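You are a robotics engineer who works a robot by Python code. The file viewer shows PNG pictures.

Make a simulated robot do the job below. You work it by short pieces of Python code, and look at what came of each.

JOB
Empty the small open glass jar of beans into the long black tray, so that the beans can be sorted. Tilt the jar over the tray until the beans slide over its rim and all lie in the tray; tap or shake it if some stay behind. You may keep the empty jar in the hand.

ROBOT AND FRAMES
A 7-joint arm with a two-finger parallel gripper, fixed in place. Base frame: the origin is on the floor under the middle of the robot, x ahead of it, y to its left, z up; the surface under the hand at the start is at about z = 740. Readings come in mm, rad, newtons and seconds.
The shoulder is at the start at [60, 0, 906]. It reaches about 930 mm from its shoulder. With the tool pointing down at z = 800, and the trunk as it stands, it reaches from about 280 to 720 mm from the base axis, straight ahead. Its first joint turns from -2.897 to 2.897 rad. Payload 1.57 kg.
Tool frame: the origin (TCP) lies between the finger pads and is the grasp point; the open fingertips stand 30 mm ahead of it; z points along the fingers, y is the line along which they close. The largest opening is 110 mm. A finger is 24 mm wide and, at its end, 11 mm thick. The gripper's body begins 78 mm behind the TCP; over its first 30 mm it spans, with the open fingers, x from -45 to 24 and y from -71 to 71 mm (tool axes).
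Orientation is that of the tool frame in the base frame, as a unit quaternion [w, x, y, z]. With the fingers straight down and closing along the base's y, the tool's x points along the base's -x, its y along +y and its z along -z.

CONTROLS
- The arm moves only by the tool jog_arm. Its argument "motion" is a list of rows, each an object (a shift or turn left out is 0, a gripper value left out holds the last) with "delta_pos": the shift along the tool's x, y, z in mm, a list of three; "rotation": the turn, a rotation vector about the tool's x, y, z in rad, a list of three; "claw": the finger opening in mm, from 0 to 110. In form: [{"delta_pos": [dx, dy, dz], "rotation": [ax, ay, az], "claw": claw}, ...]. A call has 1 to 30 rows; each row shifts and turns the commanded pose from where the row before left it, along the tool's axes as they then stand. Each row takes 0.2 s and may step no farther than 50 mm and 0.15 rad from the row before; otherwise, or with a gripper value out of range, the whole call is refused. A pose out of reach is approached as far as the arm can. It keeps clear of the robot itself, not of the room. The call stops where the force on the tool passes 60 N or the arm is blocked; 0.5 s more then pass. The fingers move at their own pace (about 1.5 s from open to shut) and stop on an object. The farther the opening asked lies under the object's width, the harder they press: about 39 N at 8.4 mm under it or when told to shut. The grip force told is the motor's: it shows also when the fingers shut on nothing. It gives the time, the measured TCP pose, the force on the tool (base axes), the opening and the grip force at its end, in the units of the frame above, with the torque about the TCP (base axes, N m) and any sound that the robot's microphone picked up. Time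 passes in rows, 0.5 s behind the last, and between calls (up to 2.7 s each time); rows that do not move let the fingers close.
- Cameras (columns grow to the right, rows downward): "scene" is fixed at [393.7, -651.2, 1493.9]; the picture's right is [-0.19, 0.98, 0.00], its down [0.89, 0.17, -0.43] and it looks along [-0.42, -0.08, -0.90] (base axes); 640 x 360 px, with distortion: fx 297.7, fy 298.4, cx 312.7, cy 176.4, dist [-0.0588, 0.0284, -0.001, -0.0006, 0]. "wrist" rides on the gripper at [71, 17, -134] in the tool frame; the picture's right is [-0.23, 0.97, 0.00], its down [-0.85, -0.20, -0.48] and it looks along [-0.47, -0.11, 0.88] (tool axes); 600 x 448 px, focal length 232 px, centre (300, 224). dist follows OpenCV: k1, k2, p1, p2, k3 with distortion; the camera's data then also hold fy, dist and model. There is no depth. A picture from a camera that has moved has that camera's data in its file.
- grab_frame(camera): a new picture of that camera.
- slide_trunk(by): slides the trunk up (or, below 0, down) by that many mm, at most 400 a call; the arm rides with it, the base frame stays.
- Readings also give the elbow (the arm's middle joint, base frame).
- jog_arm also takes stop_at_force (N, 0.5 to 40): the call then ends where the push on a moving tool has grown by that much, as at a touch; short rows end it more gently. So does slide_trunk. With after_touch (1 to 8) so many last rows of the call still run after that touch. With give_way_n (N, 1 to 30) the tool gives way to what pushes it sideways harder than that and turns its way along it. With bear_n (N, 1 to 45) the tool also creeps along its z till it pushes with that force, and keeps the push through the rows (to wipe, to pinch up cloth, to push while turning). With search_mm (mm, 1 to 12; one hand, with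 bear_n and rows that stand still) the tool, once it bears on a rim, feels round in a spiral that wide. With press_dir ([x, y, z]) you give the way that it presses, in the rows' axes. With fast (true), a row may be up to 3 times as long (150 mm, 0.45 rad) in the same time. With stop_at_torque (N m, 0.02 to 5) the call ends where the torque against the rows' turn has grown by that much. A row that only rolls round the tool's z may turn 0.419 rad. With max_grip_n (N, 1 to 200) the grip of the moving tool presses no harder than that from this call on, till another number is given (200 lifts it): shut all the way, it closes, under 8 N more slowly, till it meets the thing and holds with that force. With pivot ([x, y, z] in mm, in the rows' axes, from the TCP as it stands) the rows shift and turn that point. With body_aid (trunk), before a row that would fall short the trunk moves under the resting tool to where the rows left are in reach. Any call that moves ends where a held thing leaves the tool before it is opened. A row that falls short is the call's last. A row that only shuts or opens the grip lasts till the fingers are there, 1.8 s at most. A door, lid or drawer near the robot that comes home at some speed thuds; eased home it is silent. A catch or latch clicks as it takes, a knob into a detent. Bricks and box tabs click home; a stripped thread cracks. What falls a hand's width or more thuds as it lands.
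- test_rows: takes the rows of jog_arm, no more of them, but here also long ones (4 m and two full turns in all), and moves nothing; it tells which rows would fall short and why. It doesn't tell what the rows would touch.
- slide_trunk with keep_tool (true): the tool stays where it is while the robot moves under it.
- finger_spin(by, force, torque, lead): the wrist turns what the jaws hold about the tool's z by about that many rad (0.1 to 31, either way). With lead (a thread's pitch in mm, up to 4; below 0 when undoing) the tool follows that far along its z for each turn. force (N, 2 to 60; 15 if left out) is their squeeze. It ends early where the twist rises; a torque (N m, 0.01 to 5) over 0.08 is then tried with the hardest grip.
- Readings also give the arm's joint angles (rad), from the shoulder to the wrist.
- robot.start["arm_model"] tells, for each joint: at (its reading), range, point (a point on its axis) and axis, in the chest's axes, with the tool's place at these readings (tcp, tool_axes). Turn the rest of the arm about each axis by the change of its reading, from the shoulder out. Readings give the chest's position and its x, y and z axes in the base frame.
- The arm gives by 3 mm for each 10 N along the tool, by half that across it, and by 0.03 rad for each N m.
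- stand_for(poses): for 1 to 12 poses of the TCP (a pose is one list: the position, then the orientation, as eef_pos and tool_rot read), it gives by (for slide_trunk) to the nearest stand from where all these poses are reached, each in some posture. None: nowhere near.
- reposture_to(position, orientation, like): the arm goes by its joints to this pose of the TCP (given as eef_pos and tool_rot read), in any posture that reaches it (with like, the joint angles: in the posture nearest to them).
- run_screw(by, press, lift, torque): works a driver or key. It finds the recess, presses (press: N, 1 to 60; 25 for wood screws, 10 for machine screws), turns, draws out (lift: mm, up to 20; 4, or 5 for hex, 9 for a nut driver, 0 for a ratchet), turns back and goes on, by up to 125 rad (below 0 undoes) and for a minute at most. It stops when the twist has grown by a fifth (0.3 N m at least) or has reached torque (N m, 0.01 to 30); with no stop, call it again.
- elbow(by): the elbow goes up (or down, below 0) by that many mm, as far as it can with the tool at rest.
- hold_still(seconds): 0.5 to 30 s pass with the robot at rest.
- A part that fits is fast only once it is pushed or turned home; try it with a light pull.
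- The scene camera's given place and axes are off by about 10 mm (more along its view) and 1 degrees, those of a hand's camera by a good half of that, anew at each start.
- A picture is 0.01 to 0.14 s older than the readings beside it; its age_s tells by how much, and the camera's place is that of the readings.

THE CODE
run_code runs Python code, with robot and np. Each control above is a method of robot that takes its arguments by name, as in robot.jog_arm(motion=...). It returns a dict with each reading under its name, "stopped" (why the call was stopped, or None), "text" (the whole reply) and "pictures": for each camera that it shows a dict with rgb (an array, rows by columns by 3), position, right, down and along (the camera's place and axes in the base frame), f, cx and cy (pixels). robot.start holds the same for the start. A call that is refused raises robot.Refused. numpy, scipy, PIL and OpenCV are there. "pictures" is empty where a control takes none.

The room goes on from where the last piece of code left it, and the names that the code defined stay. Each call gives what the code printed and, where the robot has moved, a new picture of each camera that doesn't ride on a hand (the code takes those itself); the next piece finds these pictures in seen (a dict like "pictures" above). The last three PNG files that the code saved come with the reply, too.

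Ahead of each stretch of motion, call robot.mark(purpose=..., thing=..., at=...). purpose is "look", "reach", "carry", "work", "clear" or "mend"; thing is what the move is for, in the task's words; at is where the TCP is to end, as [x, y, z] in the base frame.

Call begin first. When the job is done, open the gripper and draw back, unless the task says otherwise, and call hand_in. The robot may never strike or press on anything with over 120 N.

Request:
begin()

```text
The code runs in /workdir/runs/start0.
clock: 0.0
eef_pos: [-93.3, -465.2, 1048.0]
tool_rot: [0.0, 0.0, 1.0, -0.001]
ft_force: [-1.5, -0.2, 0.4]
ft_torque: [0.02, 0.0, -0.01]
opening: 110.0
grip_force: 0.0
joint angles: [1.888, 0.241, 0.155, 0.998, 0.0, 1.749, -1.888]
elbow: [22.4, -124.6, 1187.2]
trunk travel left (down, up): [-313.0, 277.0]
chest position: [-0.1, -0.8, 906.5]
chest axes: [[1.0, -0.0004, 0.0001], [0.0004, 1.0, 0.0001], [-0.0001, -0.0001, 1.0]]
at 0 s; pictures: scene
```

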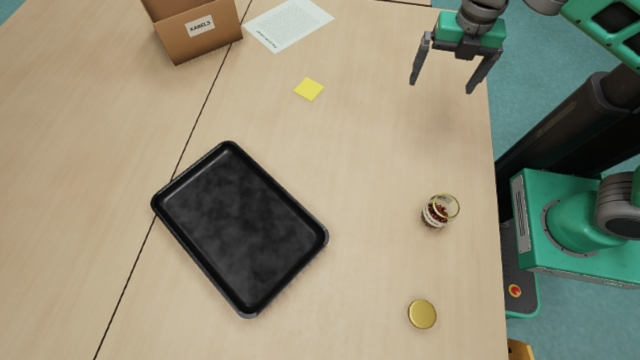

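```python
from PIL import Image
import cv2
print({k:v for k,v in robot.start.items() if k not in('pictures',)})
s=robot.grab_frame(camera='scene'); w=robot.grab_frame(camera='wrist')
S=s['pictures']['scene']; W=w['pictures']['wrist']
print({k:v for k,v in S.items() if k!='rgb'});print({k:v for k,v in W.items() if k!='rgb'})
Image.fromarray(S['rgb']).resize((1920,1080),Image.LANCZOS).save('s.png')
Image.fromarray(S['rgb'][170:260,400:490]).resize((1080,1080),Image.BICUBIC).save('sj.png')
Image.fromarray(W['rgb']).resize((1200,896),Image.LANCZOS).save('w.png')
```

```text
{'stopped': None, 'text': 'clock: 0.0\neef_pos: [-93.3, -465.2, 1048.0]\ntool_rot: [0.0, 0.0, 1.0, -0.001]\nft_force: [-1.5, -0.2, 0.4]\nft_torque: [0.02, 0.0, -0.01]\nopening: 110.0\ngrip_force: 0.0\njoint angles: [1.888, 0.241, 0.155, 0.998, 0.0, 1.749, -1.888]\nelbow: [22.4, -124.6, 1187.2]\ntrunk travel left (down, up): [-313.0, 277.0]\nchest position: [-0.1, -0.8, 906.5]\nchest axes: [[1.0, -0.0004, 0.0001], [0.0004, 1.0, 0.0001], [-0.0001, -0.0001, 1.0]]', 'clock': 0.0, 'eef_pos': [-93.3, -465.2, 1048.0], 'tool_rot': [0.0, 0.0, 1.0, -0.001], 'ft_force': [-1.5, -0.2, 0.4], 'ft_torque': [0.02, 0.0, -0.01], 'opening': 110.0, 'grip_force': 0.0, 'joint angles': [1.888, 0.241, 0.155, 0.998, 0.0, 1.749, -1.888], 'elbow': [22.4, -124.6, 1187.2], 'trunk travel left (down, up)': [-313.0, 277.0], 'chest position': [-0.1, -0.8, 906.5], 'chest axes': [[1.0, -0.0004, 0.0001], [0.0004, 1.0, 0.0001], [-0.0001, -0.0001, 1.0]], 'arm_model': {'at': [1.88932, 0.24016, 0.15533, 0.99763, 0.0, 1.74847, -1.8888], 'range': [[-2.86234, 2.86234], [-1.46608, 2.05949], [-0.45379, 1.65806], [0.03491, 2.56563], [-1.46608, 1.46608], [-2.00713, 2.00713], [-3.00197, 3.00197]], 'point': [[60.0, 0.0, -164.0], [60.0, 0.1, 0.1], [48.4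, -35.3, 152.0], [18.8, -125.0, 282.0], [-69.4, -392.6, 370.4], [-93.2, -464.8, 384.0], [-93.2, -464.8, 314.0]], 'axis': [[-0.0001, -0.0001, -1.0], [0.9497, -0.3131, 0.0], [0.9497, -0.3131, 0.0], [0.9497, -0.3131, 0.0], [-0.0554, -0.168, -0.9842], [0.9497, -0.3131, 0.0], [0.0, 0.0, -1.0]], 'slides': [False, False, False, False, False, False, False], 'tcp': [-93.2, -464.8, 141.0], 'tool_axes': [[-1.0, 0.0004, 0.0], [0.0004, 1.0, 0.0], [0.0, 0.0, -1.0]]}}
{'position': array([ 393.7, -651.2, 1493.9]), 'right': array([-0.1894,  0.9819,  0.    ]), 'down': array([ 0.888 ,  0.1713, -0.4267]), 'along': array([-0.419 , -0.0808, -0.9044]), 'f': 297.7, 'cx': 312.7, 'cy': 176.4, 'fy': 298.4, 'dist': array([-0.0588,  0.0284, -0.001 , -0.0006,  0.    ]), 'model': 'radial', 'age_s': 0.041}
{'position': array([-165.7, -447.7, 1181.7]), 'right': array([0.2276, 0.9738, 0.0011]), 'down': array([ 0.8553, -0.2005,  0.4777]), 'along': array([ 0.4655, -0.1079, -0.8785]), 'f': 231.9, 'cx': 300.0, 'cy': 224.0, 'age_s': 0.018}
at 0 s; pictures: s.png, sj.png, w.png
```

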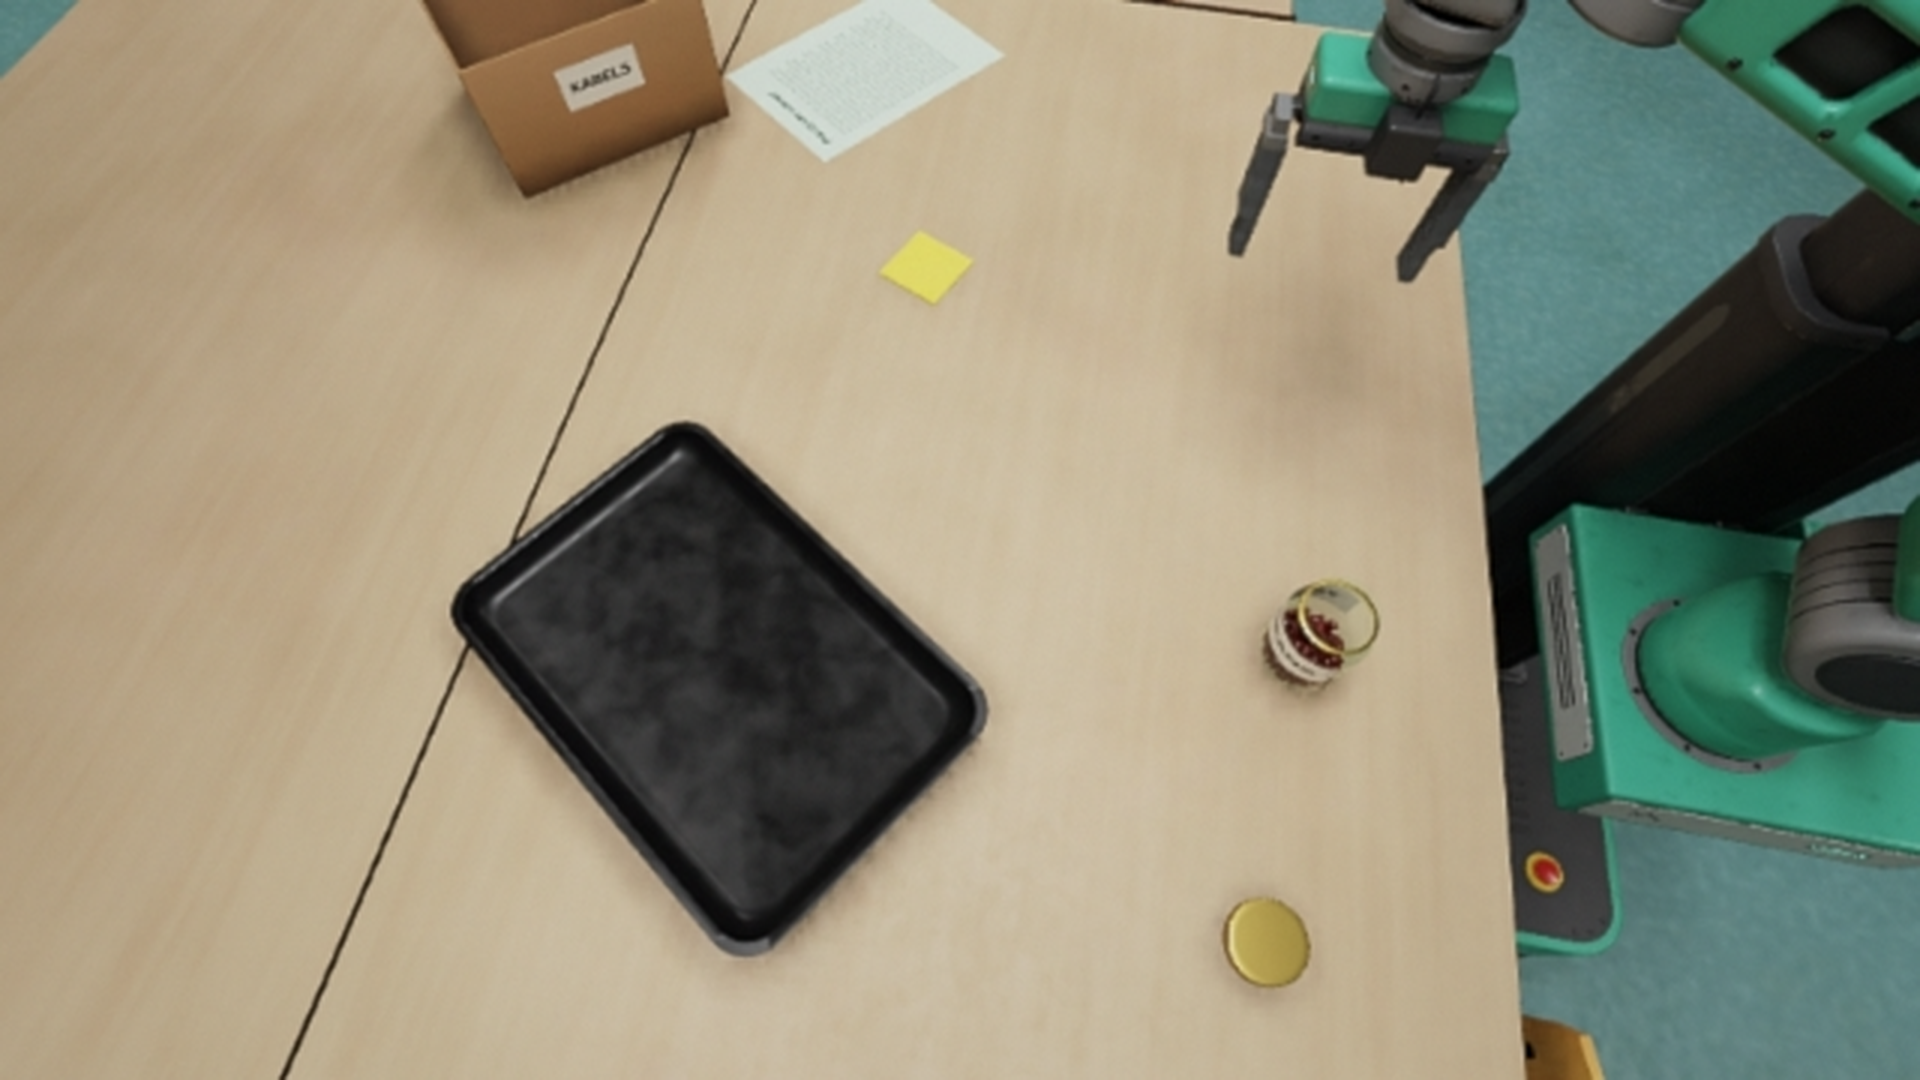

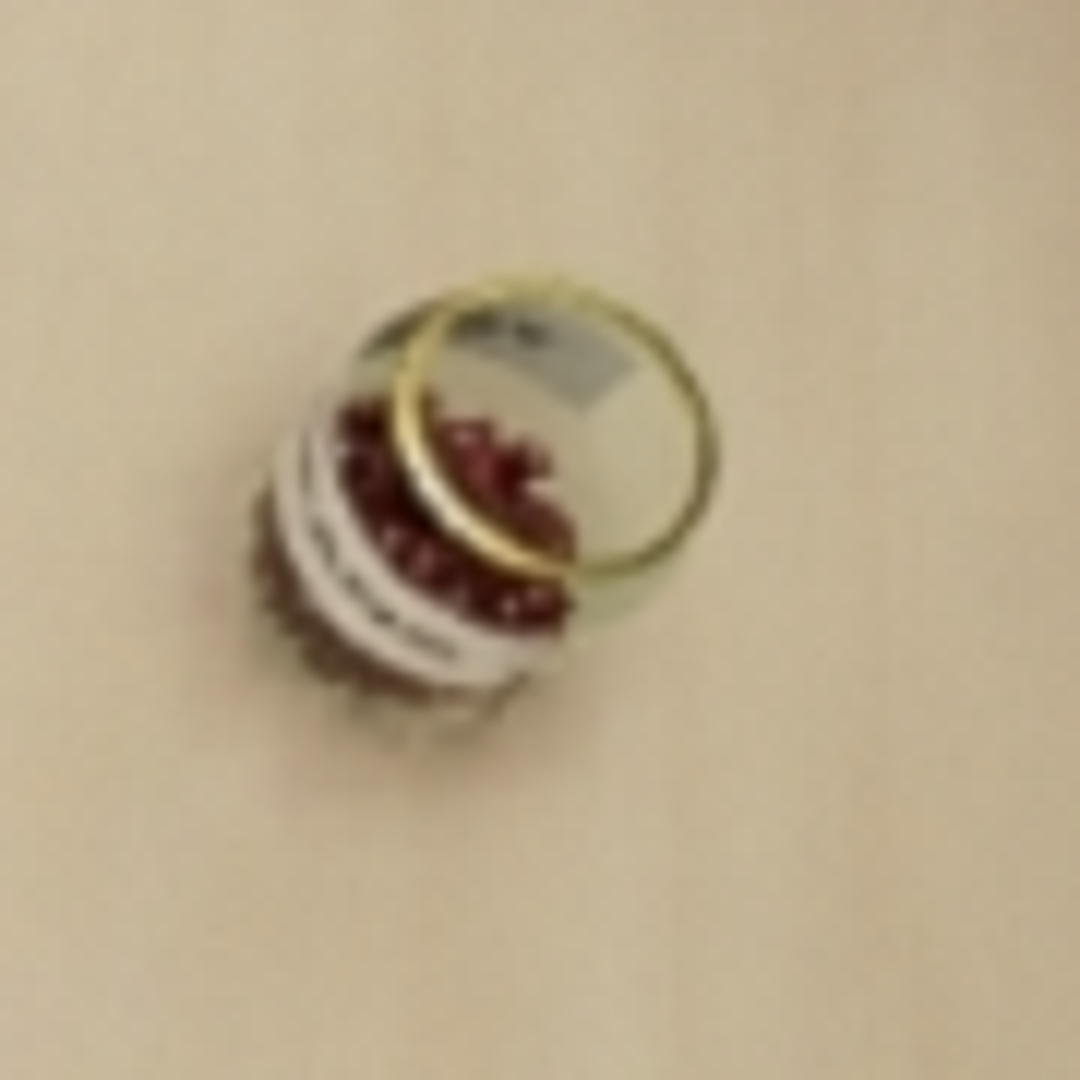

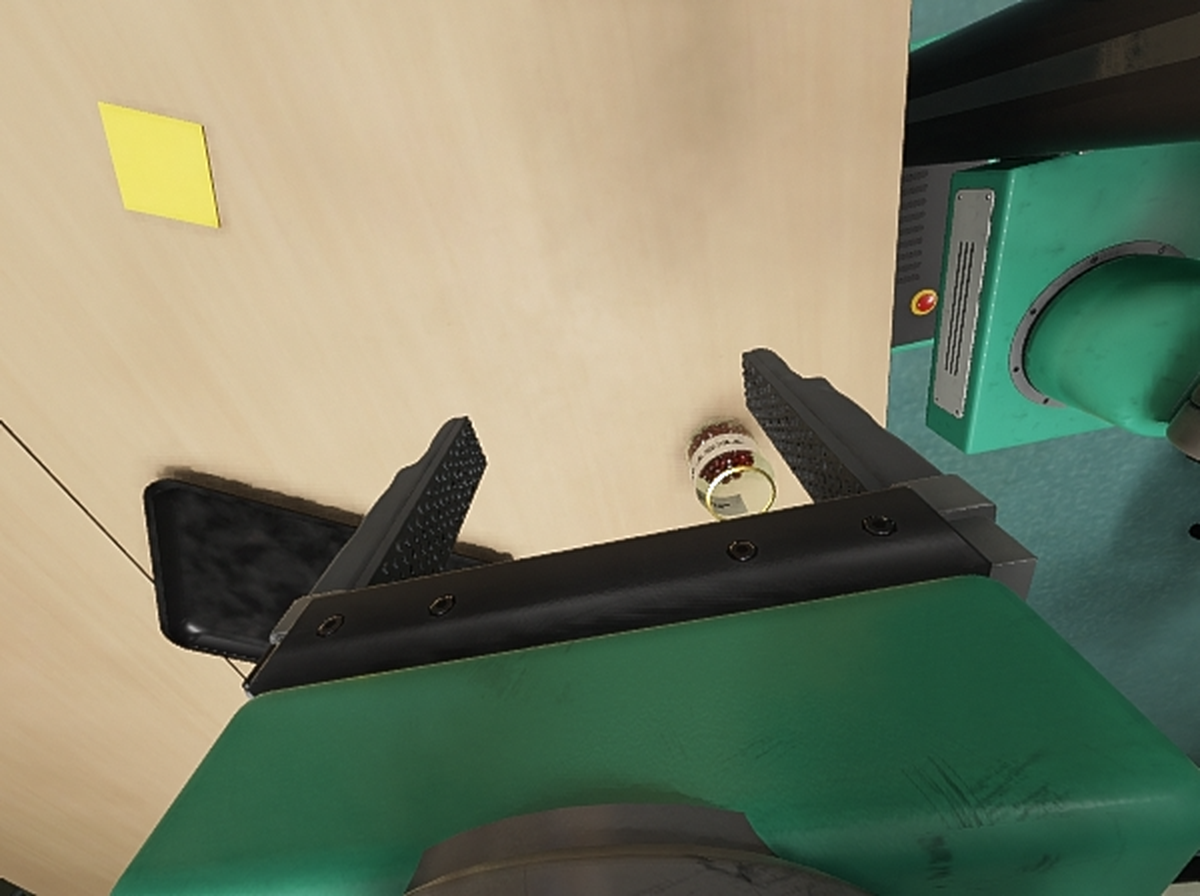

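```python
from scipy.spatial.transform import Rotation as Rot
def ray(C,u,v):
    if 'dist' in C:
        K=np.array([[C['f'],0,C['cx']],[0,C['fy'],C['cy']],[0,0,1]])
        x,y=cv2.undistortPoints(np.array([[[u,v]]],float),K,np.array(C['dist'],float))[0,0]
    else: x,y=(u-C['cx'])/C['f'],(v-C['cy'])/C['f']
    d=np.array(C['along'])+x*np.array(C['right'])+y*np.array(C['down'])
    return np.array(C['position'],float),d/np.linalg.norm(d)
def onz(C,u,v,z):
    o,d=ray(C,u,v); return o+d*(z-o[2])/d[2]
def proj(C,P):
    P=np.atleast_2d(P)-np.array(C['position'])
    X=np.stack([P@C['right'],P@C['down'],P@C['along']],1)
    if 'dist' in C:
        K=np.array([[C['f'],0,C['cx']],[0,C['fy'],C['cy']],[0,0,1]])
        return cv2.projectPoints(X,np.zeros(3),np.zeros(3),K,np.array(C['dist'],float))[0][:,0]
    return np.stack([C['cx']+C['f']*X[:,0]/X[:,2],C['cy']+C['f']*X[:,1]/X[:,2]],1)
def tri(*rs):
    A=np.zeros((3,3));b=np.zeros(3)
    for o,d in rs:
        M=np.eye(3)-np.outer(d,d);A+=M;b+=M@o
    p=np.linalg.solve(A,b)
    return p,[np.linalg.norm(np.cross(p-o,d)) for o,d in rs]
np.set_printoptions(precision=3,suppress=True)
sp=lambda u,v:(u/3-.5,v/3-.5); wp=lambda u,v:(u/2-.5,v/2-.5)
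for a,b in [((921,231),(203,124)),((974,261),(219,227)),((935,304),(125,209)),((879,272),(98,101)),((1338,619),(741,492))]:
    print(tri(ray(S,*sp(*a)),ray(W,*wp(*b))), onz(S,*sp(*a),740),onz(W,*wp(*b),740))
print('tray')
for a in [(685,405),(437,607),(742,975),(1003,708)]: print(onz(S,*sp(*a),765))
print('lid',onz(S,*sp(1266,941),750),onz(S,*sp(1225,941),750),onz(S,*sp(1310,941),750))
print('edge',onz(S,*sp(1460,240),740),onz(S,*sp(1524,1070),740))
Image.fromarray(W['rgb'][195:275,330:410]).resize((1120,1120),Image.BICUBIC).save('wj.png')
Image.fromarray(S['rgb'][130:330,140:340]).resize((1200,1200),Image.BICUBIC).save('st.png')
```

```text
(array([-311.881, -791.098,  710.237]), [np.float64(29.865773404164337), np.float64(29.865773404164262)]) [-313.751 -808.712  740.   ] [-285.438 -739.836  740.   ]
(array([-214.132, -729.754,  807.945]), [np.float64(7.074625145223371), np.float64(7.07462514522371)]) [-282.172 -743.173  740.   ] [-218.06  -772.173  740.   ]
(array([-222.707, -786.268,  768.891]), [np.float64(27.770619781983793), np.float64(27.77061978198402)]) [-215.803 -773.697  740.   ] [-248.282 -841.084  740.   ]
(array([-339.08 , -873.145,  647.332]), [np.float64(11.6151711084772), np.float64(11.61517110847698)]) [-247.365 -841.818  740.   ] [-316.637 -809.289  740.   ]
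(array([  98.468, -378.243,  821.088]), [np.float64(2.95988687448167), np.float64(2.959886874481607)]) [  62.802 -348.865  740.   ] [ 159.266 -358.999  740.   ]
tray
[ -29.345 -984.679  765.   ]
[  212.924 -1136.807   765.   ]
[ 440.398 -791.119  765.   ]
[ 205.032 -634.118  765.   ]
lid [ 343.51  -405.084  750.   ] [ 349.116 -436.383  750.   ] [ 337.511 -371.379  750.   ]
edge [-422.421 -209.269  740.   ] [ 397.603 -206.795  740.   ]
at 0 s; pictures: wj.png, st.png
```

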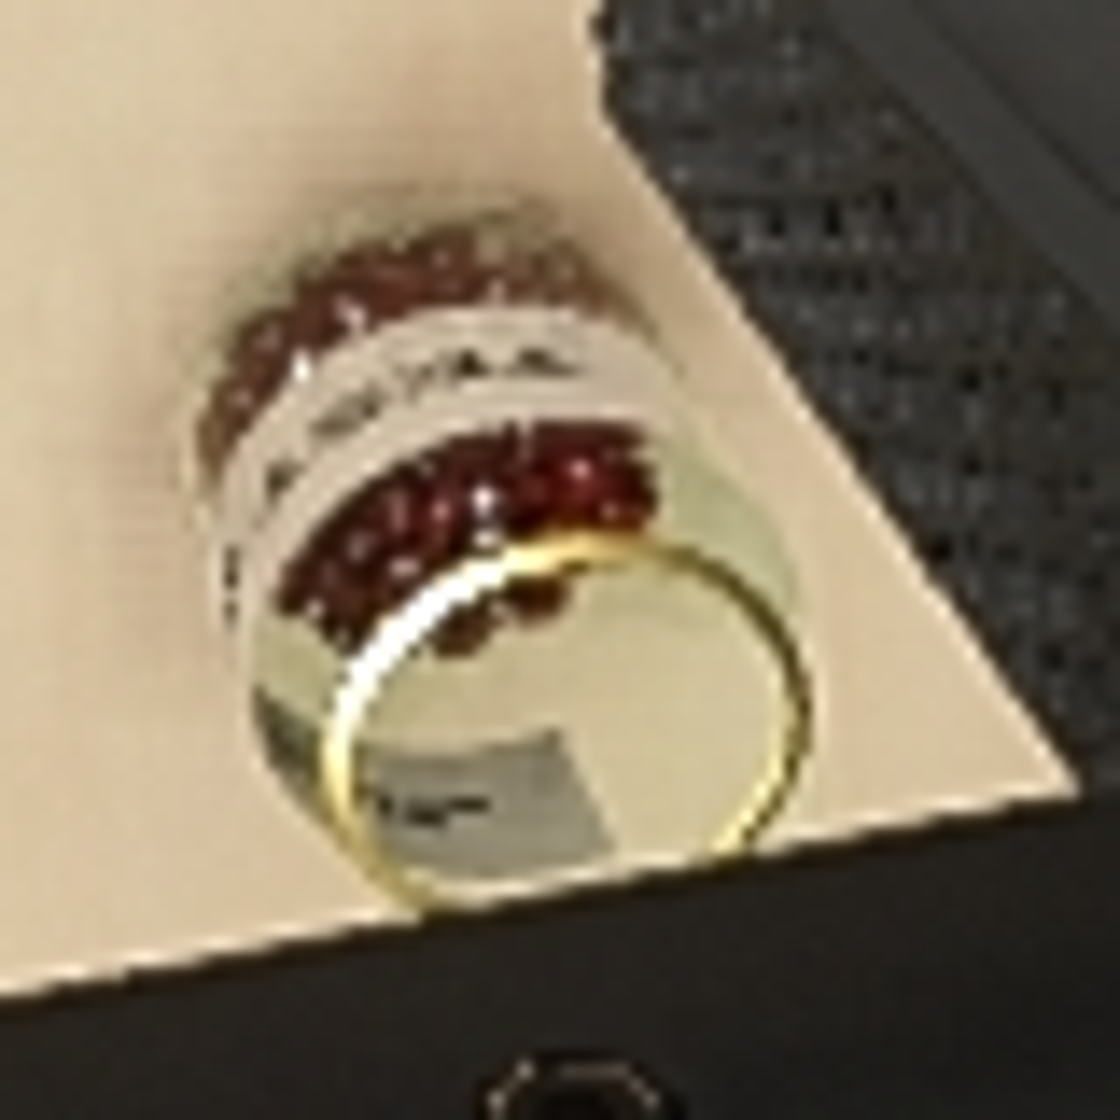

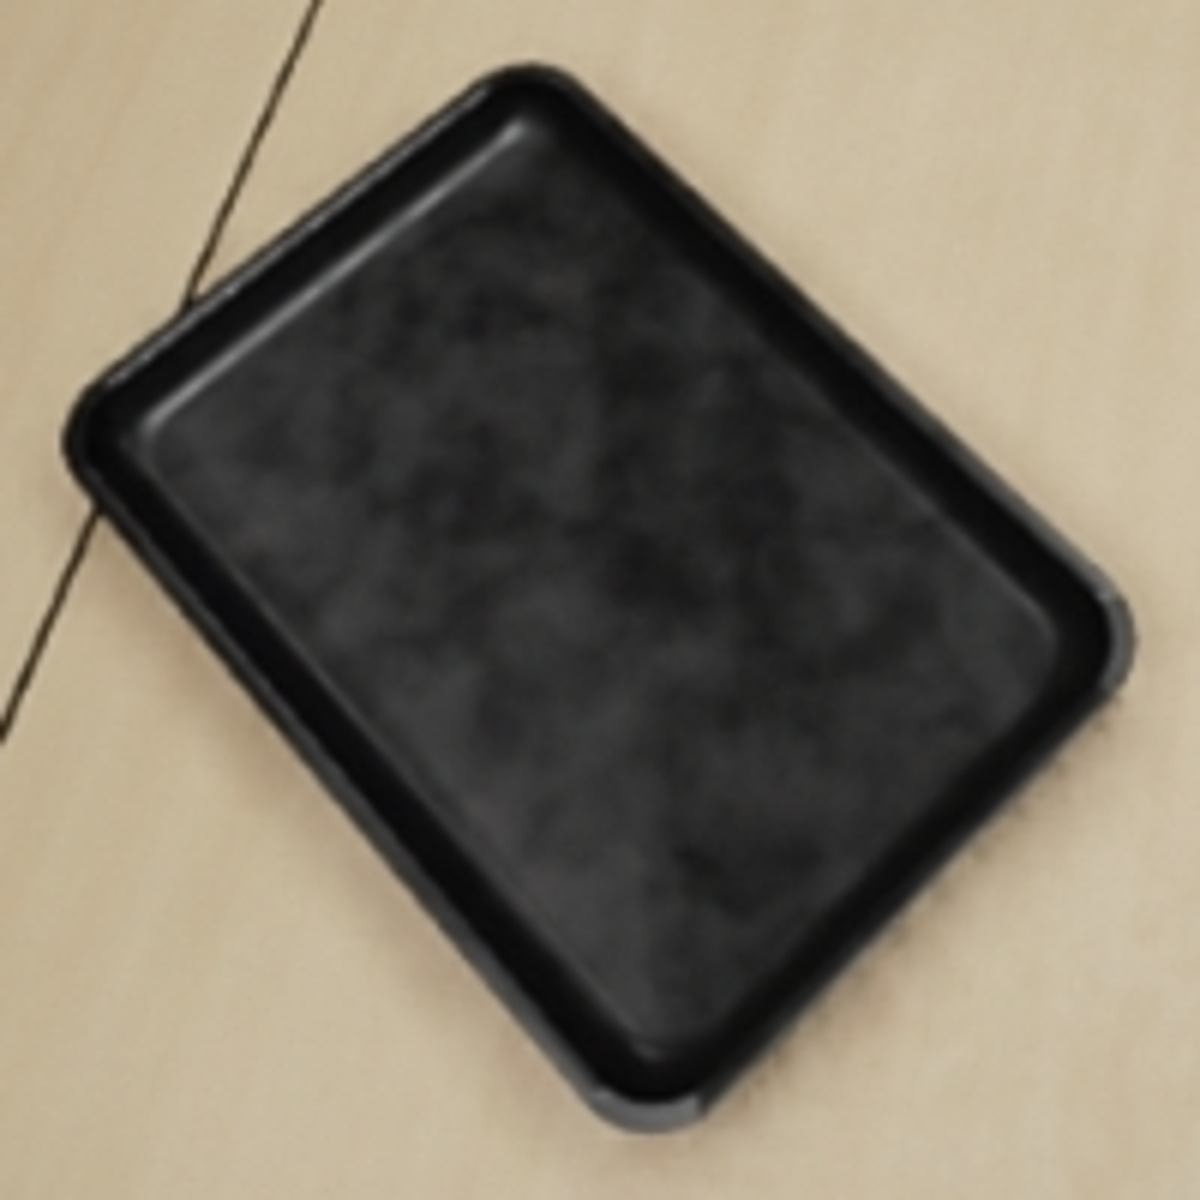

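```python
from scipy.optimize import least_squares
sj=lambda u,v:(400+u/12-.5,170+v/12-.5); wj=lambda u,v:(330+u/14-.5,195+v/14-.5)
rimS=[sj(*p) for p in [(403,400),(425,335),(480,295),(545,288),(620,312),(680,365),(710,450),(690,520),(640,562),(570,572),(500,552),(440,505),(412,455)]]
rimW=[wj(*p) for p in [(338,760),(360,690),(430,615),(510,567),(590,545),(680,557),(760,615),(800,700),(785,790),(735,850),(400,890),(350,825)]]
def res(x):
    return [np.linalg.norm(onz(C,*p,x[2])[:2]-x[:2])-x[3] for C,ps in((S,rimS),(W,rimW)) for p in ps]
r=least_squares(res,[98,-378,821,32]);print(r.x,r.fun)
for C,ps in((S,rimS),(W,rimW)):
  for z in (820,825):
    r=least_squares(lambda x:[np.linalg.norm(onz(C,*p,z)[:2]-x[:2])-x[2] for p in ps],[98,-378,32]);print(z,r.x)
def circ(c,r,z): 
    t=np.linspace(0,2*np.pi,73);return np.stack([c[0]+r*np.cos(t),c[1]+r*np.sin(t),0*t+z],1)
def overlay(C,box,k,curves,name):
    x0,y0,x1,y1=box
    im=np.array(Image.fromarray(C['rgb'][y0:y1,x0:x1]).resize(((x1-x0)*k,(y1-y0)*k),Image.BICUBIC))
    for c in curves:
        p=(proj(C,c)+.5-[x0,y0])*k
        cv2.polylines(im,[p.round().astype(np.int32)],False,(0,80,255),1,cv2.LINE_AA)
    Image.fromarray(im).save(name)
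c=(97,-375.5)
overlay(W,(330,195,410,275),14,[circ(c,31,823),circ(c,35,740),circ(c,35,805)],'wj.png')
c=(100,-381)
overlay(S,(400,170,490,260),12,[circ(c,31,823),circ(c,35,740),circ(c,35,805)],'sj.png')
Image.fromarray(S['rgb'][0:120,390:640]).resize((1500,720),Image.BICUBIC).save('sa.png')
```

```text
[  99.803 -379.782  827.38    30.428] [ 3.589  3.327  2.193  0.739 -0.641 -1.718 -2.893 -3.192 -2.353 -1.105
  0.733  2.607  3.248 -3.241 -3.341 -3.132 -1.253  0.779  1.71   1.781
  2.631  2.976  1.826 -2.137 -3.13 ]
820 [  95.913 -380.153   30.849]
825 [  98.122 -382.164   30.62 ]
820 [ 105.766 -375.189   30.763]
825 [ 102.014 -376.192   30.338]
at 0 s; pictures: wj.png, sj.png, sa.png
```

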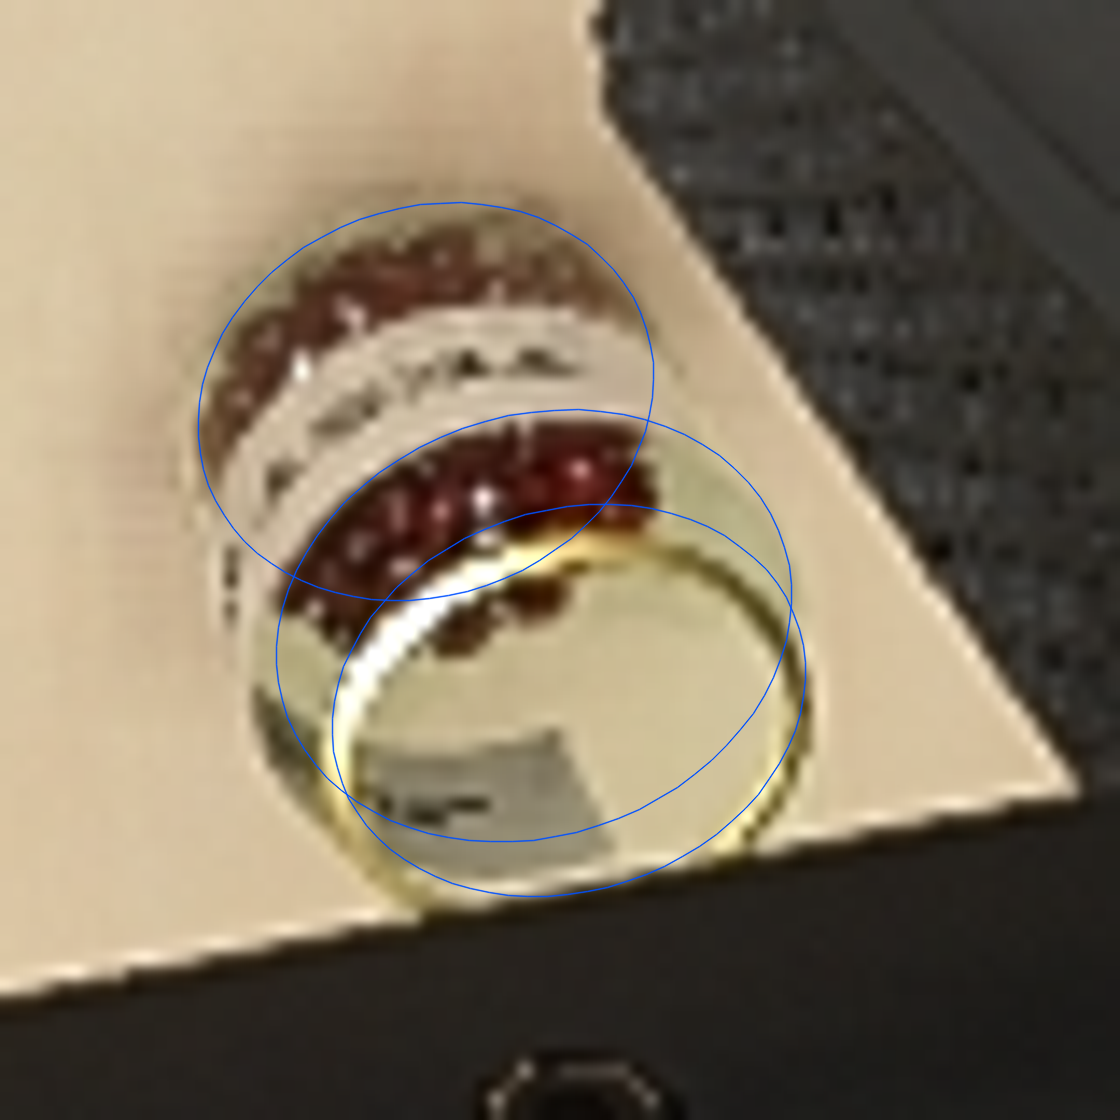

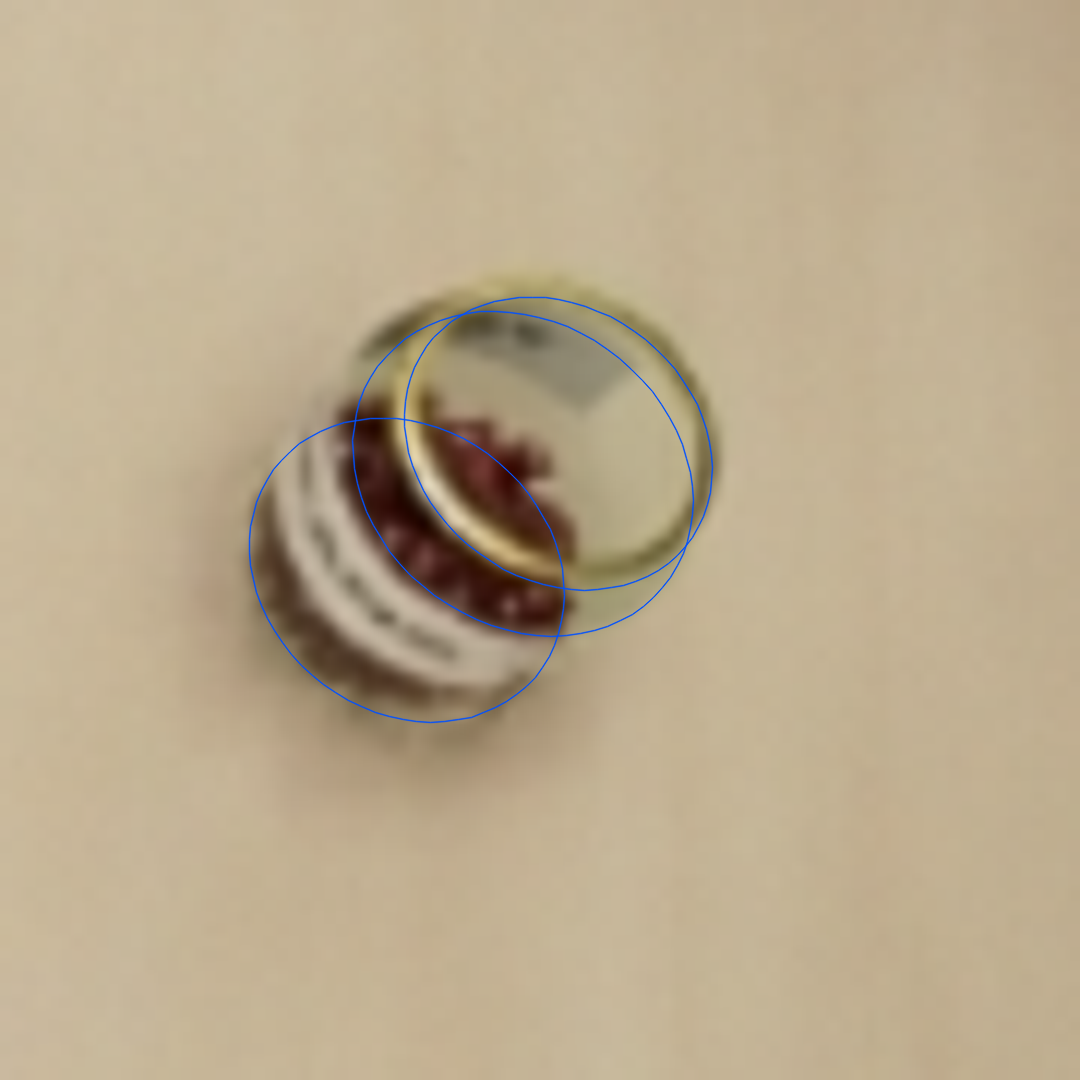

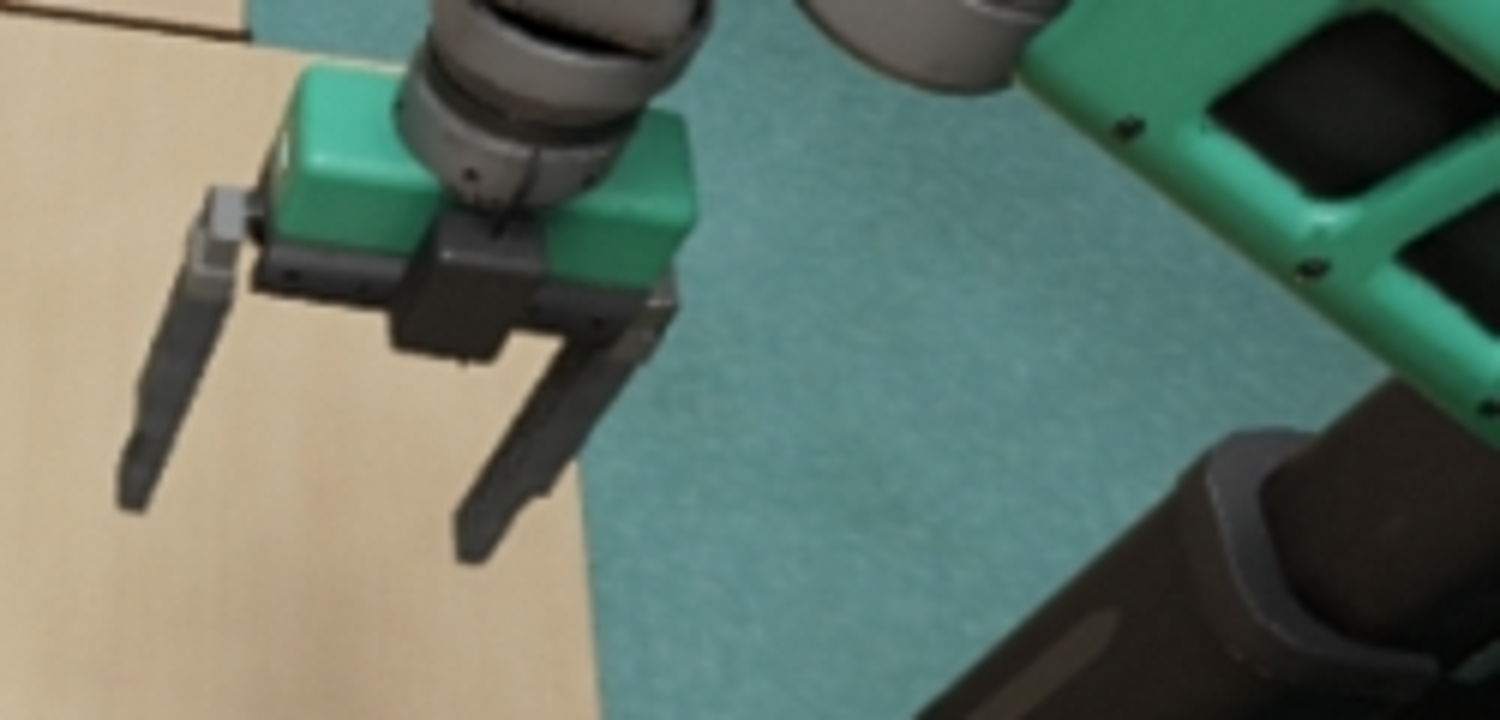

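```python
AM=robot.start['arm_model']; q0=np.array(AM['at']); RG=np.array(AM['range']); PT=np.array(AM['point']); AX=np.array(AM['axis']); AX/=np.linalg.norm(AX,axis=1)[:,None]
R0=Rot.from_matrix(np.array(AM['tool_axes']).T).as_matrix(); T0=np.array(AM['tcp'])
def rv(a,t):
    K=np.array([[0,-a[2],a[1]],[a[2],0,-a[0]],[-a[1],a[0],0]]);return np.eye(3)+np.sin(t)*K+(1-np.cos(t))*K@K
def fk(q,cz=906.5):
    R=np.eye(3);t=np.array([-0.1,-0.8,cz]);pts=[];axs=[]
    for i in range(7):
        pts.append(R@PT[i]+t);axs.append(R@AX[i])
        Ri=rv(AX[i],q[i]-q0[i]); t=t+R@(PT[i]-Ri@PT[i]); R=R@Ri
    return R@T0+t,R@R0,np.array(pts),np.array(axs)
def ik(p,R,qi,cz=906.5,wreg=1.0):
    def f(q):
        P,Q,_,_=fk(q,cz);return np.r_[P-p,300*Rot.from_matrix(Q@R.T).as_rotvec(),wreg*(q-qi)]
    r=least_squares(f,np.clip(qi,RG[:,0]+.031,RG[:,1]-.031),bounds=(RG[:,0]+.03,RG[:,1]-.03),max_nfev=60)
    return r.x,np.linalg.norm(r.fun[:6])
def ori(az,inc,roll):
    # az: heading of tool z (deg), inc: pitch below level, roll 0 = camera on top
    az,inc,roll=np.radians([az,inc,roll])
    z=np.array([np.cos(az)*np.cos(inc),np.sin(az)*np.cos(inc),-np.sin(inc)])
    x=np.array([np.cos(az)*np.sin(inc),np.sin(az)*np.sin(inc),np.cos(inc)])
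    return np.stack([x,np.cross(z,x),z],1)@rv([0,0,1],roll)
def quat(R): x,y,z,w=Rot.from_matrix(R).as_quat(); return [float(w),float(x),float(y),float(z)]
def mat(q): return Rot.from_quat([q[1],q[2],q[3],q[0]]).as_matrix()
G=np.array([100,-378,785.])
import time;t=time.time()
rng=np.random.default_rng(0)
for inc in (15,30):
  for az in (20,0,-20,-40,-60,-84,-110,-130,-150,-170):
    R=ori(az,inc,0 if inc==15 else 180);best=None
    for k in range(5):
        qi=np.array([1.47+(az+84)/100,rng.uniform(-.8,.5),rng.uniform(.3,1),rng.uniform(1.5,2.2),rng.uniform(-1,1),rng.uniform(-1.3,1.3),rng.uniform(-2.5,2.5)])
        q,e=ik(G,R,qi)
        m=np.min(np.minimum(q-RG[:,0],RG[:,1]-q))
        if best is None or e-m*5<best[0]: best=(e-m*5,q,e)
    _,q,e=best;pts=fk(q)[2]
    print(inc,az,'e%.1f'%e,q.round(2),'elb',pts[3].round(),'J5',pts[4].round(),'J6',pts[5].round())
print(time.time()-t)
```

```text
15 20 e81.0 [ 2.12  0.88 -0.23  2.02 -1.44  0.86  1.76] elb [ -67. -209. 1109.] J5 [-155. -352.  866.] J6 [ -92. -396.  856.]
15 0 e36.5 [ 2.23  0.84 -0.23  2.14 -1.44  0.67  1.8 ] elb [ -84. -187. 1119.] J5 [-175. -304.  863.] J6 [-117. -354.  853.]
15 -20 e0.0 [ 2.34  0.44  0.4   1.98 -1.43  0.47  1.8 ] elb [ -85. -151. 1124.] J5 [-173. -242.  858.] J6 [-121. -298.  848.]
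15 -40 e0.0 [ 2.41 -0.05  0.91  2.   -1.35  0.2   1.8 ] elb [ -41.  -91. 1136.] J5 [-127. -168.  864.] J6 [ -80. -227.  848.]
15 -60 e0.0 [ 2.39 -0.43  1.11  2.21 -1.26 -0.15  1.87] elb [  14.  -44. 1146.] J5 [ -64. -117.  871.] J6 [ -17. -175.  848.]
15 -84 e1.8 [ 1.35 -0.75  0.93  2.54  0.18 -0.88 -2.97] elb [  51.   39. 1169.] J5 [  84. -111.  917.] J6 [  78. -144.  847.]
15 -110 e0.0 [ 0.53 -0.03  0.73  2.37  1.29 -0.16 -1.69] elb [ 167.  -64. 1159.] J5 [217. -93. 869.] J6 [ 180. -157.  848.]
15 -130 e0.0 [ 0.52  0.19  0.59  2.16  1.34  0.22 -1.72] elb [ 204.  -84. 1145.] J5 [ 286. -131.  865.] J6 [ 251. -198.  848.]
15 -150 e0.0 [ 0.6   0.56  0.21  2.06  1.44  0.5  -1.79] elb [ 240. -125. 1125.] J5 [ 344. -196.  858.] J6 [ 303. -261.  848.]
15 -170 e41.3 [ 0.71  0.84 -0.23  2.12  1.44  0.69 -1.8 ] elb [ 239. -156. 1117.] J5 [ 353. -254.  863.] J6 [ 306. -315.  854.]
30 20 e29.8 [ 2.07  0.81 -0.23  1.91 -1.44  0.94 -1.27] elb [ -50. -202. 1125.] J5 [-150. -384.  915.] J6 [ -86. -426.  907.]
30 0 e0.0 [ 2.18  0.39  0.42  1.71 -1.41  0.77 -1.18] elb [ -53. -163. 1132.] J5 [-169. -328.  917.] J6 [-110. -378.  907.]
30 -20 e0.0 [ 2.26  0.19  0.42  2.03 -1.22  0.52 -1.25] elb [ -35. -115. 1168.] J5 [-146. -250.  930.] J6 [ -98. -306.  906.]
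30 -40 e0.0 [ 2.29 -0.12  0.59  2.22 -1.1   0.24 -1.18] elb [   4.  -64. 1185.] J5 [-103. -186.  938.] J6 [ -61. -243.  907.]
30 -60 e0.0 [ 2.2  -1.05  1.28  2.16 -0.92  0.08 -0.73] elb [  97.   51. 1129.] J5 [ -36. -134.  941.] J6 [  -5. -196.  907.]
30 -84 e0.0 [ 1.46 -0.88  0.78  2.54  0.   -0.35  0.  ] elb [  49.   96. 1166.] J5 [  73. -119.  966.] J6 [  78. -169.  907.]
30 -110 e0.0 [ 0.71 -1.05  1.32  2.11  0.96  0.12  0.75] elb [  16.   37. 1125.] J5 [ 190. -112.  939.] J6 [ 172. -180.  907.]
30 -130 e0.0 [ 0.64 -0.16  0.68  2.14  1.12  0.28  1.17] elb [ 128.  -51. 1179.] J5 [ 264. -152.  936.] J6 [ 235. -217.  907.]
30 -150 e0.0 [ 0.67 -0.15  1.05  1.58  1.33  0.59  1.08] elb [ 156.  -77. 1129.] J5 [ 320. -207.  921.] J6 [ 282. -273.  907.]
30 -170 e0.0 [0.76 0.42 0.41 1.68 1.44 0.79 1.17] elb [ 207. -141. 1128.] J5 [ 355. -282.  915.] J6 [ 307. -341.  907.]
3.065995693206787
at 0 s; pictures: none, as the robot has not moved
```

```python
AZ,INC=-125,15
Rg=ori(AZ,INC,0); hd=np.array([np.cos(np.radians(AZ)),np.sin(np.radians(AZ)),0])
qg,e=ik(G,Rg,np.array([.52,.15,.6,2.15,1.3,.12,-1.72]));print(qg,e)
PRE=G-35*hd+[0,0,95]
qp,e=ik(PRE,Rg,qg);print(PRE,qp,e)
for s_ in np.linspace(0,1,11):
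    q=q0+(qp-q0)*s_;P,R,pts,_=fk(q);print(round(s_,1),P.round(),R[:,2].round(2),pts[5].round())
def rows_from(poses,p,R,claws=None):
    out=[]
    for i,(P,Q) in enumerate(poses):
        r={'delta_pos':[float(v) for v in R.T@(P-p)],'rotation':[float(v) for v in Rot.from_matrix(R.T@Q).as_rotvec()]}
        if claws is not None and claws[i] is not None: r['claw']=float(claws[i])
        out.append(r);p,R=P,Q
    return out
p0=np.array(robot.start['eef_pos']);Rs=mat(robot.start['tool_rot'])
ss=lambda t:t*t*(3-2*t)
pos=[fk(q0+(qp-q0)*ss(t))[:2] for t in np.linspace(0,1,24)[1:]]
rows=rows_from(pos+[(G,Rg)],p0,Rs)
print(robot.test_rows(motion=rows)['text'])
# straight
rr=Rot.from_matrix(Rs.T@Rg).as_rotvec();print(np.linalg.norm(rr))
pos2=[(p0+(PRE-p0)*ss(t),Rs@Rot.from_rotvec(rr*ss(t)).as_matrix()) for t in np.linspace(0,1,24)[1:]]
print(robot.test_rows(motion=rows_from(pos2+[(G,Rg)],p0,Rs))['text'])
q=np.array([1.35,1.0,.2,.8,0,0,-1.5])
for az in(-60,-70,-80):
  for b,ph,z in[(20,30,840),(25,90,815),(22,130,825),(15,175,840)]:
    qq,e=ik(np.array([255,-835,z]),ori(az,b,ph),np.r_[q[:6],np.radians(ph-180)]);print(az,b,ph,qq.round(2),round(e,1),fk(qq)[2][3:6,2].round())
```

```text
[ 0.515  0.133  0.628  2.216  1.326  0.134 -1.706] 0.00039420548881569285
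[ 120.075 -349.33   880.   ] [ 0.365 -0.106  0.437  2.349  1.436  0.332 -1.977] 0.003743709662460595
0.0 [ -93. -466. 1048.] [ 0.  0. -1.] [ -93. -466. 1290.]
0.1 [ -32. -488. 1003.] [ 0.   -0.01 -1.  ] [ -32. -485. 1246.]
0.2 [  24. -494.  957.] [-0.03 -0.02 -1.  ] [  31. -489. 1200.]
0.3 [  70. -484.  913.] [-0.1  -0.03 -0.99] [  94. -477. 1155.]
0.4 [ 103. -464.  874.] [-0.2  -0.05 -0.98] [ 151. -450. 1111.]
0.5 [ 121. -436.  842.] [-0.32 -0.1  -0.94] [ 199. -412. 1071.]
0.6 [ 127. -408.  822.] [-0.45 -0.18 -0.88] [ 236. -364. 1035.]
0.7 [ 123. -384.  816.] [-0.56 -0.3  -0.77] [ 260. -311. 1004.]
0.8 [ 117. -367.  824.] [-0.63 -0.45 -0.63] [ 270. -257.  978.]
0.9 [ 114. -356.  846.] [-0.63 -0.62 -0.46] [ 268. -204.  958.]
1.0 [ 120. -349.  880.] [-0.55 -0.79 -0.26] [ 255. -157.  943.]
every row is in reach
1.579582039389843
would fall short: row 9, 10, 11, 12, 13, 14, 15, 16, 17, 18, 19, 20, 21, 22, 23, 24 (row 9: joint 4, 5 at its end (1 is at the shoulder); short by 5.0 mm and 0.035 rad; another posture of the arm reaches the last pose; with body_aid the robot looks for a place from which the rows are in reach)
-60 20 30 [ 1.49  0.98  0.18  0.78 -0.42  0.01 -2.78] 0.0 [1020.  949.  923.]
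-60 25 90 [ 1.49  1.04  0.15  0.73 -0.4   0.11 -1.72] 0.0 [1009.  942.  918.]
-60 22 130 [ 1.49  1.01  0.17  0.76 -0.41  0.04 -1.03] 0.0 [1014.  942.  916.]
-60 15 175 [ 1.5   0.98  0.22  0.8  -0.44 -0.12 -0.27] 0.0 [1017.  931.  903.]
-70 20 30 [ 1.41  0.89  0.23  0.87 -0.17 -0.07 -2.69] 0.0 [1040.  954.  923.]
-70 25 90 [ 1.4   0.95  0.2   0.83 -0.16  0.04 -1.64] 0.0 [1029.  948.  918.]
-70 22 130 [ 1.4   0.92  0.22  0.86 -0.17 -0.03 -0.95] 0.0 [1034.  947.  916.]
-70 15 175 [ 1.41  0.88  0.26  0.9  -0.18 -0.2  -0.17] 0.0 [1037.  937.  903.]
-80 20 30 [ 1.31  0.88  0.23  0.89  0.08 -0.08 -2.58] 0.0 [1043.  955.  923.]
-80 25 90 [ 1.31  0.93  0.21  0.85  0.08  0.03 -1.54] 0.0 [1032.  949.  918.]
-80 22 130 [ 1.31  0.9   0.22  0.87  0.08 -0.04 -0.84] 0.0 [1037.  948.  916.]
-80 15 175 [ 1.31  0.87  0.27  0.91  0.09 -0.21 -0.05] 0.0 [1040.  938.  903.]
at 0 s; pictures: scene
```

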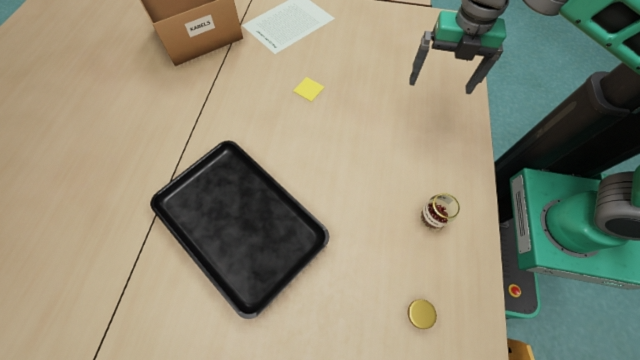

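```python
PRE=G-18*hd+[0,0,105]; Rp=ori(AZ,35,0)
qp,e=ik(PRE,Rp,qg);print(PRE,qp,e)
def bez(Ps,t):
    Ps=[np.array(p,float) for p in Ps]
    while len(Ps)>1: Ps=[a+(b-a)*t for a,b in zip(Ps[:-1],Ps[1:])]
    return Ps[0]
ctrl=[p0,[70,-400,1000],PRE]
def logR(R): return Rot.from_matrix(R).as_rotvec()
N=10;ts=np.linspace(0,1,N+1)
def f(x):
    Q=np.vstack([q0,x.reshape(-1,7),qp]);F=[fk(q) for q in Q]
    r=[(F[i][0]-bez(ctrl,ts[i]))*.5 for i in range(1,N)]
    w=np.array([logR(F[i+1][1]@F[i][1].T) for i in range(N)])
    return np.concatenate(r+[10*np.diff(Q,axis=0).ravel(),20*np.diff(Q,2,axis=0).ravel(),15*w.ravel(),30*np.diff(w,axis=0).ravel()])
x0=np.array([q0+(qp-q0)*t for t in ts[1:-1]]).ravel()
r=least_squares(f,x0,bounds=(np.tile(RG[:,0]+.1,N-1),np.tile(RG[:,1]-.1,N-1)),max_nfev=25)
Q=np.vstack([q0,r.x.reshape(-1,7),qp])
for q in Q:
    P,R,pts,_=fk(q);print(q.round(2),P.round(),R[:,2].round(2),R[:,0].round(2))
from scipy.spatial.transform import RotationSpline
Rl=[Rs]+[fk(q)[1] for q in Q[1:-1]]+[Rp]
spl=RotationSpline(ts,Rot.from_matrix(Rl))
pos=[(bez(ctrl,ss(t)),spl(ss(t)).as_matrix()) for t in np.linspace(0,1,21)[1:]]
down=[(PRE+(G-PRE)*ss(t),ori(AZ,35-20*ss(t),0)) for t in np.linspace(0,1,9)[1:]]
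rows=rows_from(pos+down,p0,Rs)
print(max(np.linalg.norm(r['rotation']) for r in rows),sum(np.linalg.norm(r['rotation']) for r in rows))
print(robot.test_rows(motion=rows)['text'])
```

```text
[ 110.324 -363.255  890.   ] [ 0.605 -0.344  0.3    2.32   1.148  0.455 -2.335] 0.005970236217196783
[ 1.89  0.24  0.16  1.    0.    1.75 -1.89] [ -93. -466. 1048.] [ 0.  0. -1.] [-1.  0.  0.]
[ 1.82  0.1   0.16  1.2   0.13  1.63 -2.  ] [ -62. -453. 1038.] [-0.01 -0.05 -1.  ] [-1.   -0.06  0.01]
[ 1.73 -0.02  0.16  1.38  0.26  1.51 -2.11] [ -33. -440. 1026.] [-0.03 -0.11 -0.99] [-0.99 -0.13  0.05]
[ 1.62 -0.12  0.16  1.53  0.39  1.38 -2.2 ] [  -6. -429. 1014.] [-0.08 -0.17 -0.98] [-0.98 -0.19  0.11]
[ 1.49 -0.21  0.16  1.67  0.52  1.25 -2.28] [  18. -418. 1000.] [-0.14 -0.23 -0.96] [-0.95 -0.25  0.19]
[ 1.35 -0.28  0.16  1.8   0.65  1.12 -2.34] [  39. -407.  984.] [-0.2  -0.29 -0.93] [-0.9  -0.31  0.29]
[ 1.19 -0.33  0.17  1.92  0.77  0.98 -2.38] [  58. -397.  968.] [-0.27 -0.36 -0.89] [-0.84 -0.36  0.4 ]
[ 1.04 -0.36  0.19  2.03  0.88  0.84 -2.4 ] [  75. -388.  950.] [-0.34 -0.43 -0.84] [-0.75 -0.41  0.52]
[ 0.88 -0.38  0.21  2.13  0.98  0.71 -2.4 ] [  89. -379.  931.] [-0.4  -0.51 -0.76] [-0.64 -0.45  0.63]
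[ 0.74 -0.37  0.25  2.23  1.07  0.58 -2.38] [ 101. -371.  911.] [-0.45 -0.59 -0.68] [-0.49 -0.47  0.73]
[ 0.61 -0.34  0.3   2.32  1.15  0.46 -2.33] [ 110. -363.  890.] [-0.47 -0.67 -0.57] [-0.33 -0.47  0.82]
0.11212080733004176 1.7132200807690983
every row is in reach
at 0 s; pictures: scene
```

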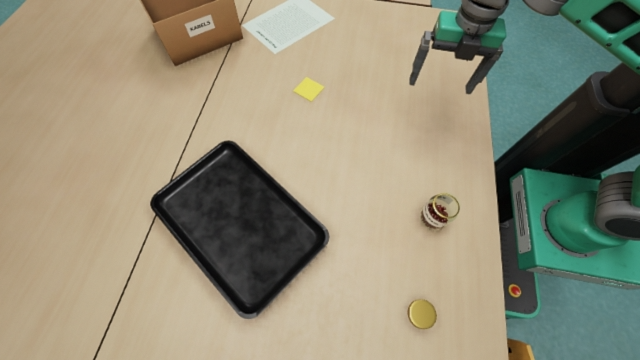

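```python
robot.mark(purpose='reach',thing='small open glass jar of beans',at=[float(v) for v in PRE])
L=robot.jog_arm(motion=rows_from(pos,p0,Rs));print(L['text'])
W1=robot.grab_frame(camera='wrist')['pictures']['wrist'];S1=robot.grab_frame(camera='scene')['pictures']['scene']
c=(100,-378)
overlay(W1,(0,0,600,448),2,[circ(c,30.5,827),circ(c,36,740)],'w.png')
Image.fromarray(S1['rgb'][100:360,340:640]).resize((1200,1040),Image.BICUBIC).save('s.png')
```

```text
clock: 4.5
eef_pos: [111.3, -362.3, 889.1]
tool_rot: [-0.409, -0.409, 0.788, -0.21]
ft_force: [0.4, 0.1, -0.1]
ft_torque: [0.0, 0.02, 0.01]
opening: 110.0
grip_force: 0.0
joint angles: [0.606, -0.405, 0.407, 2.255, 1.155, 0.466, -2.354]
elbow: [41.2, 12.0, 1206.9]
joints allow a turn about the tool's z of: [4.712, -0.698]
trunk travel left (down, up): [-313.0, 277.0]
chest position: [-0.0, -0.7, 906.5]
chest axes: [[1.0, 0.0, 0.0], [0.0, 1.0, 0.0], [0.0, 0.0, 1.0]]
at 4 s; pictures: scene, w.png, s.png
```

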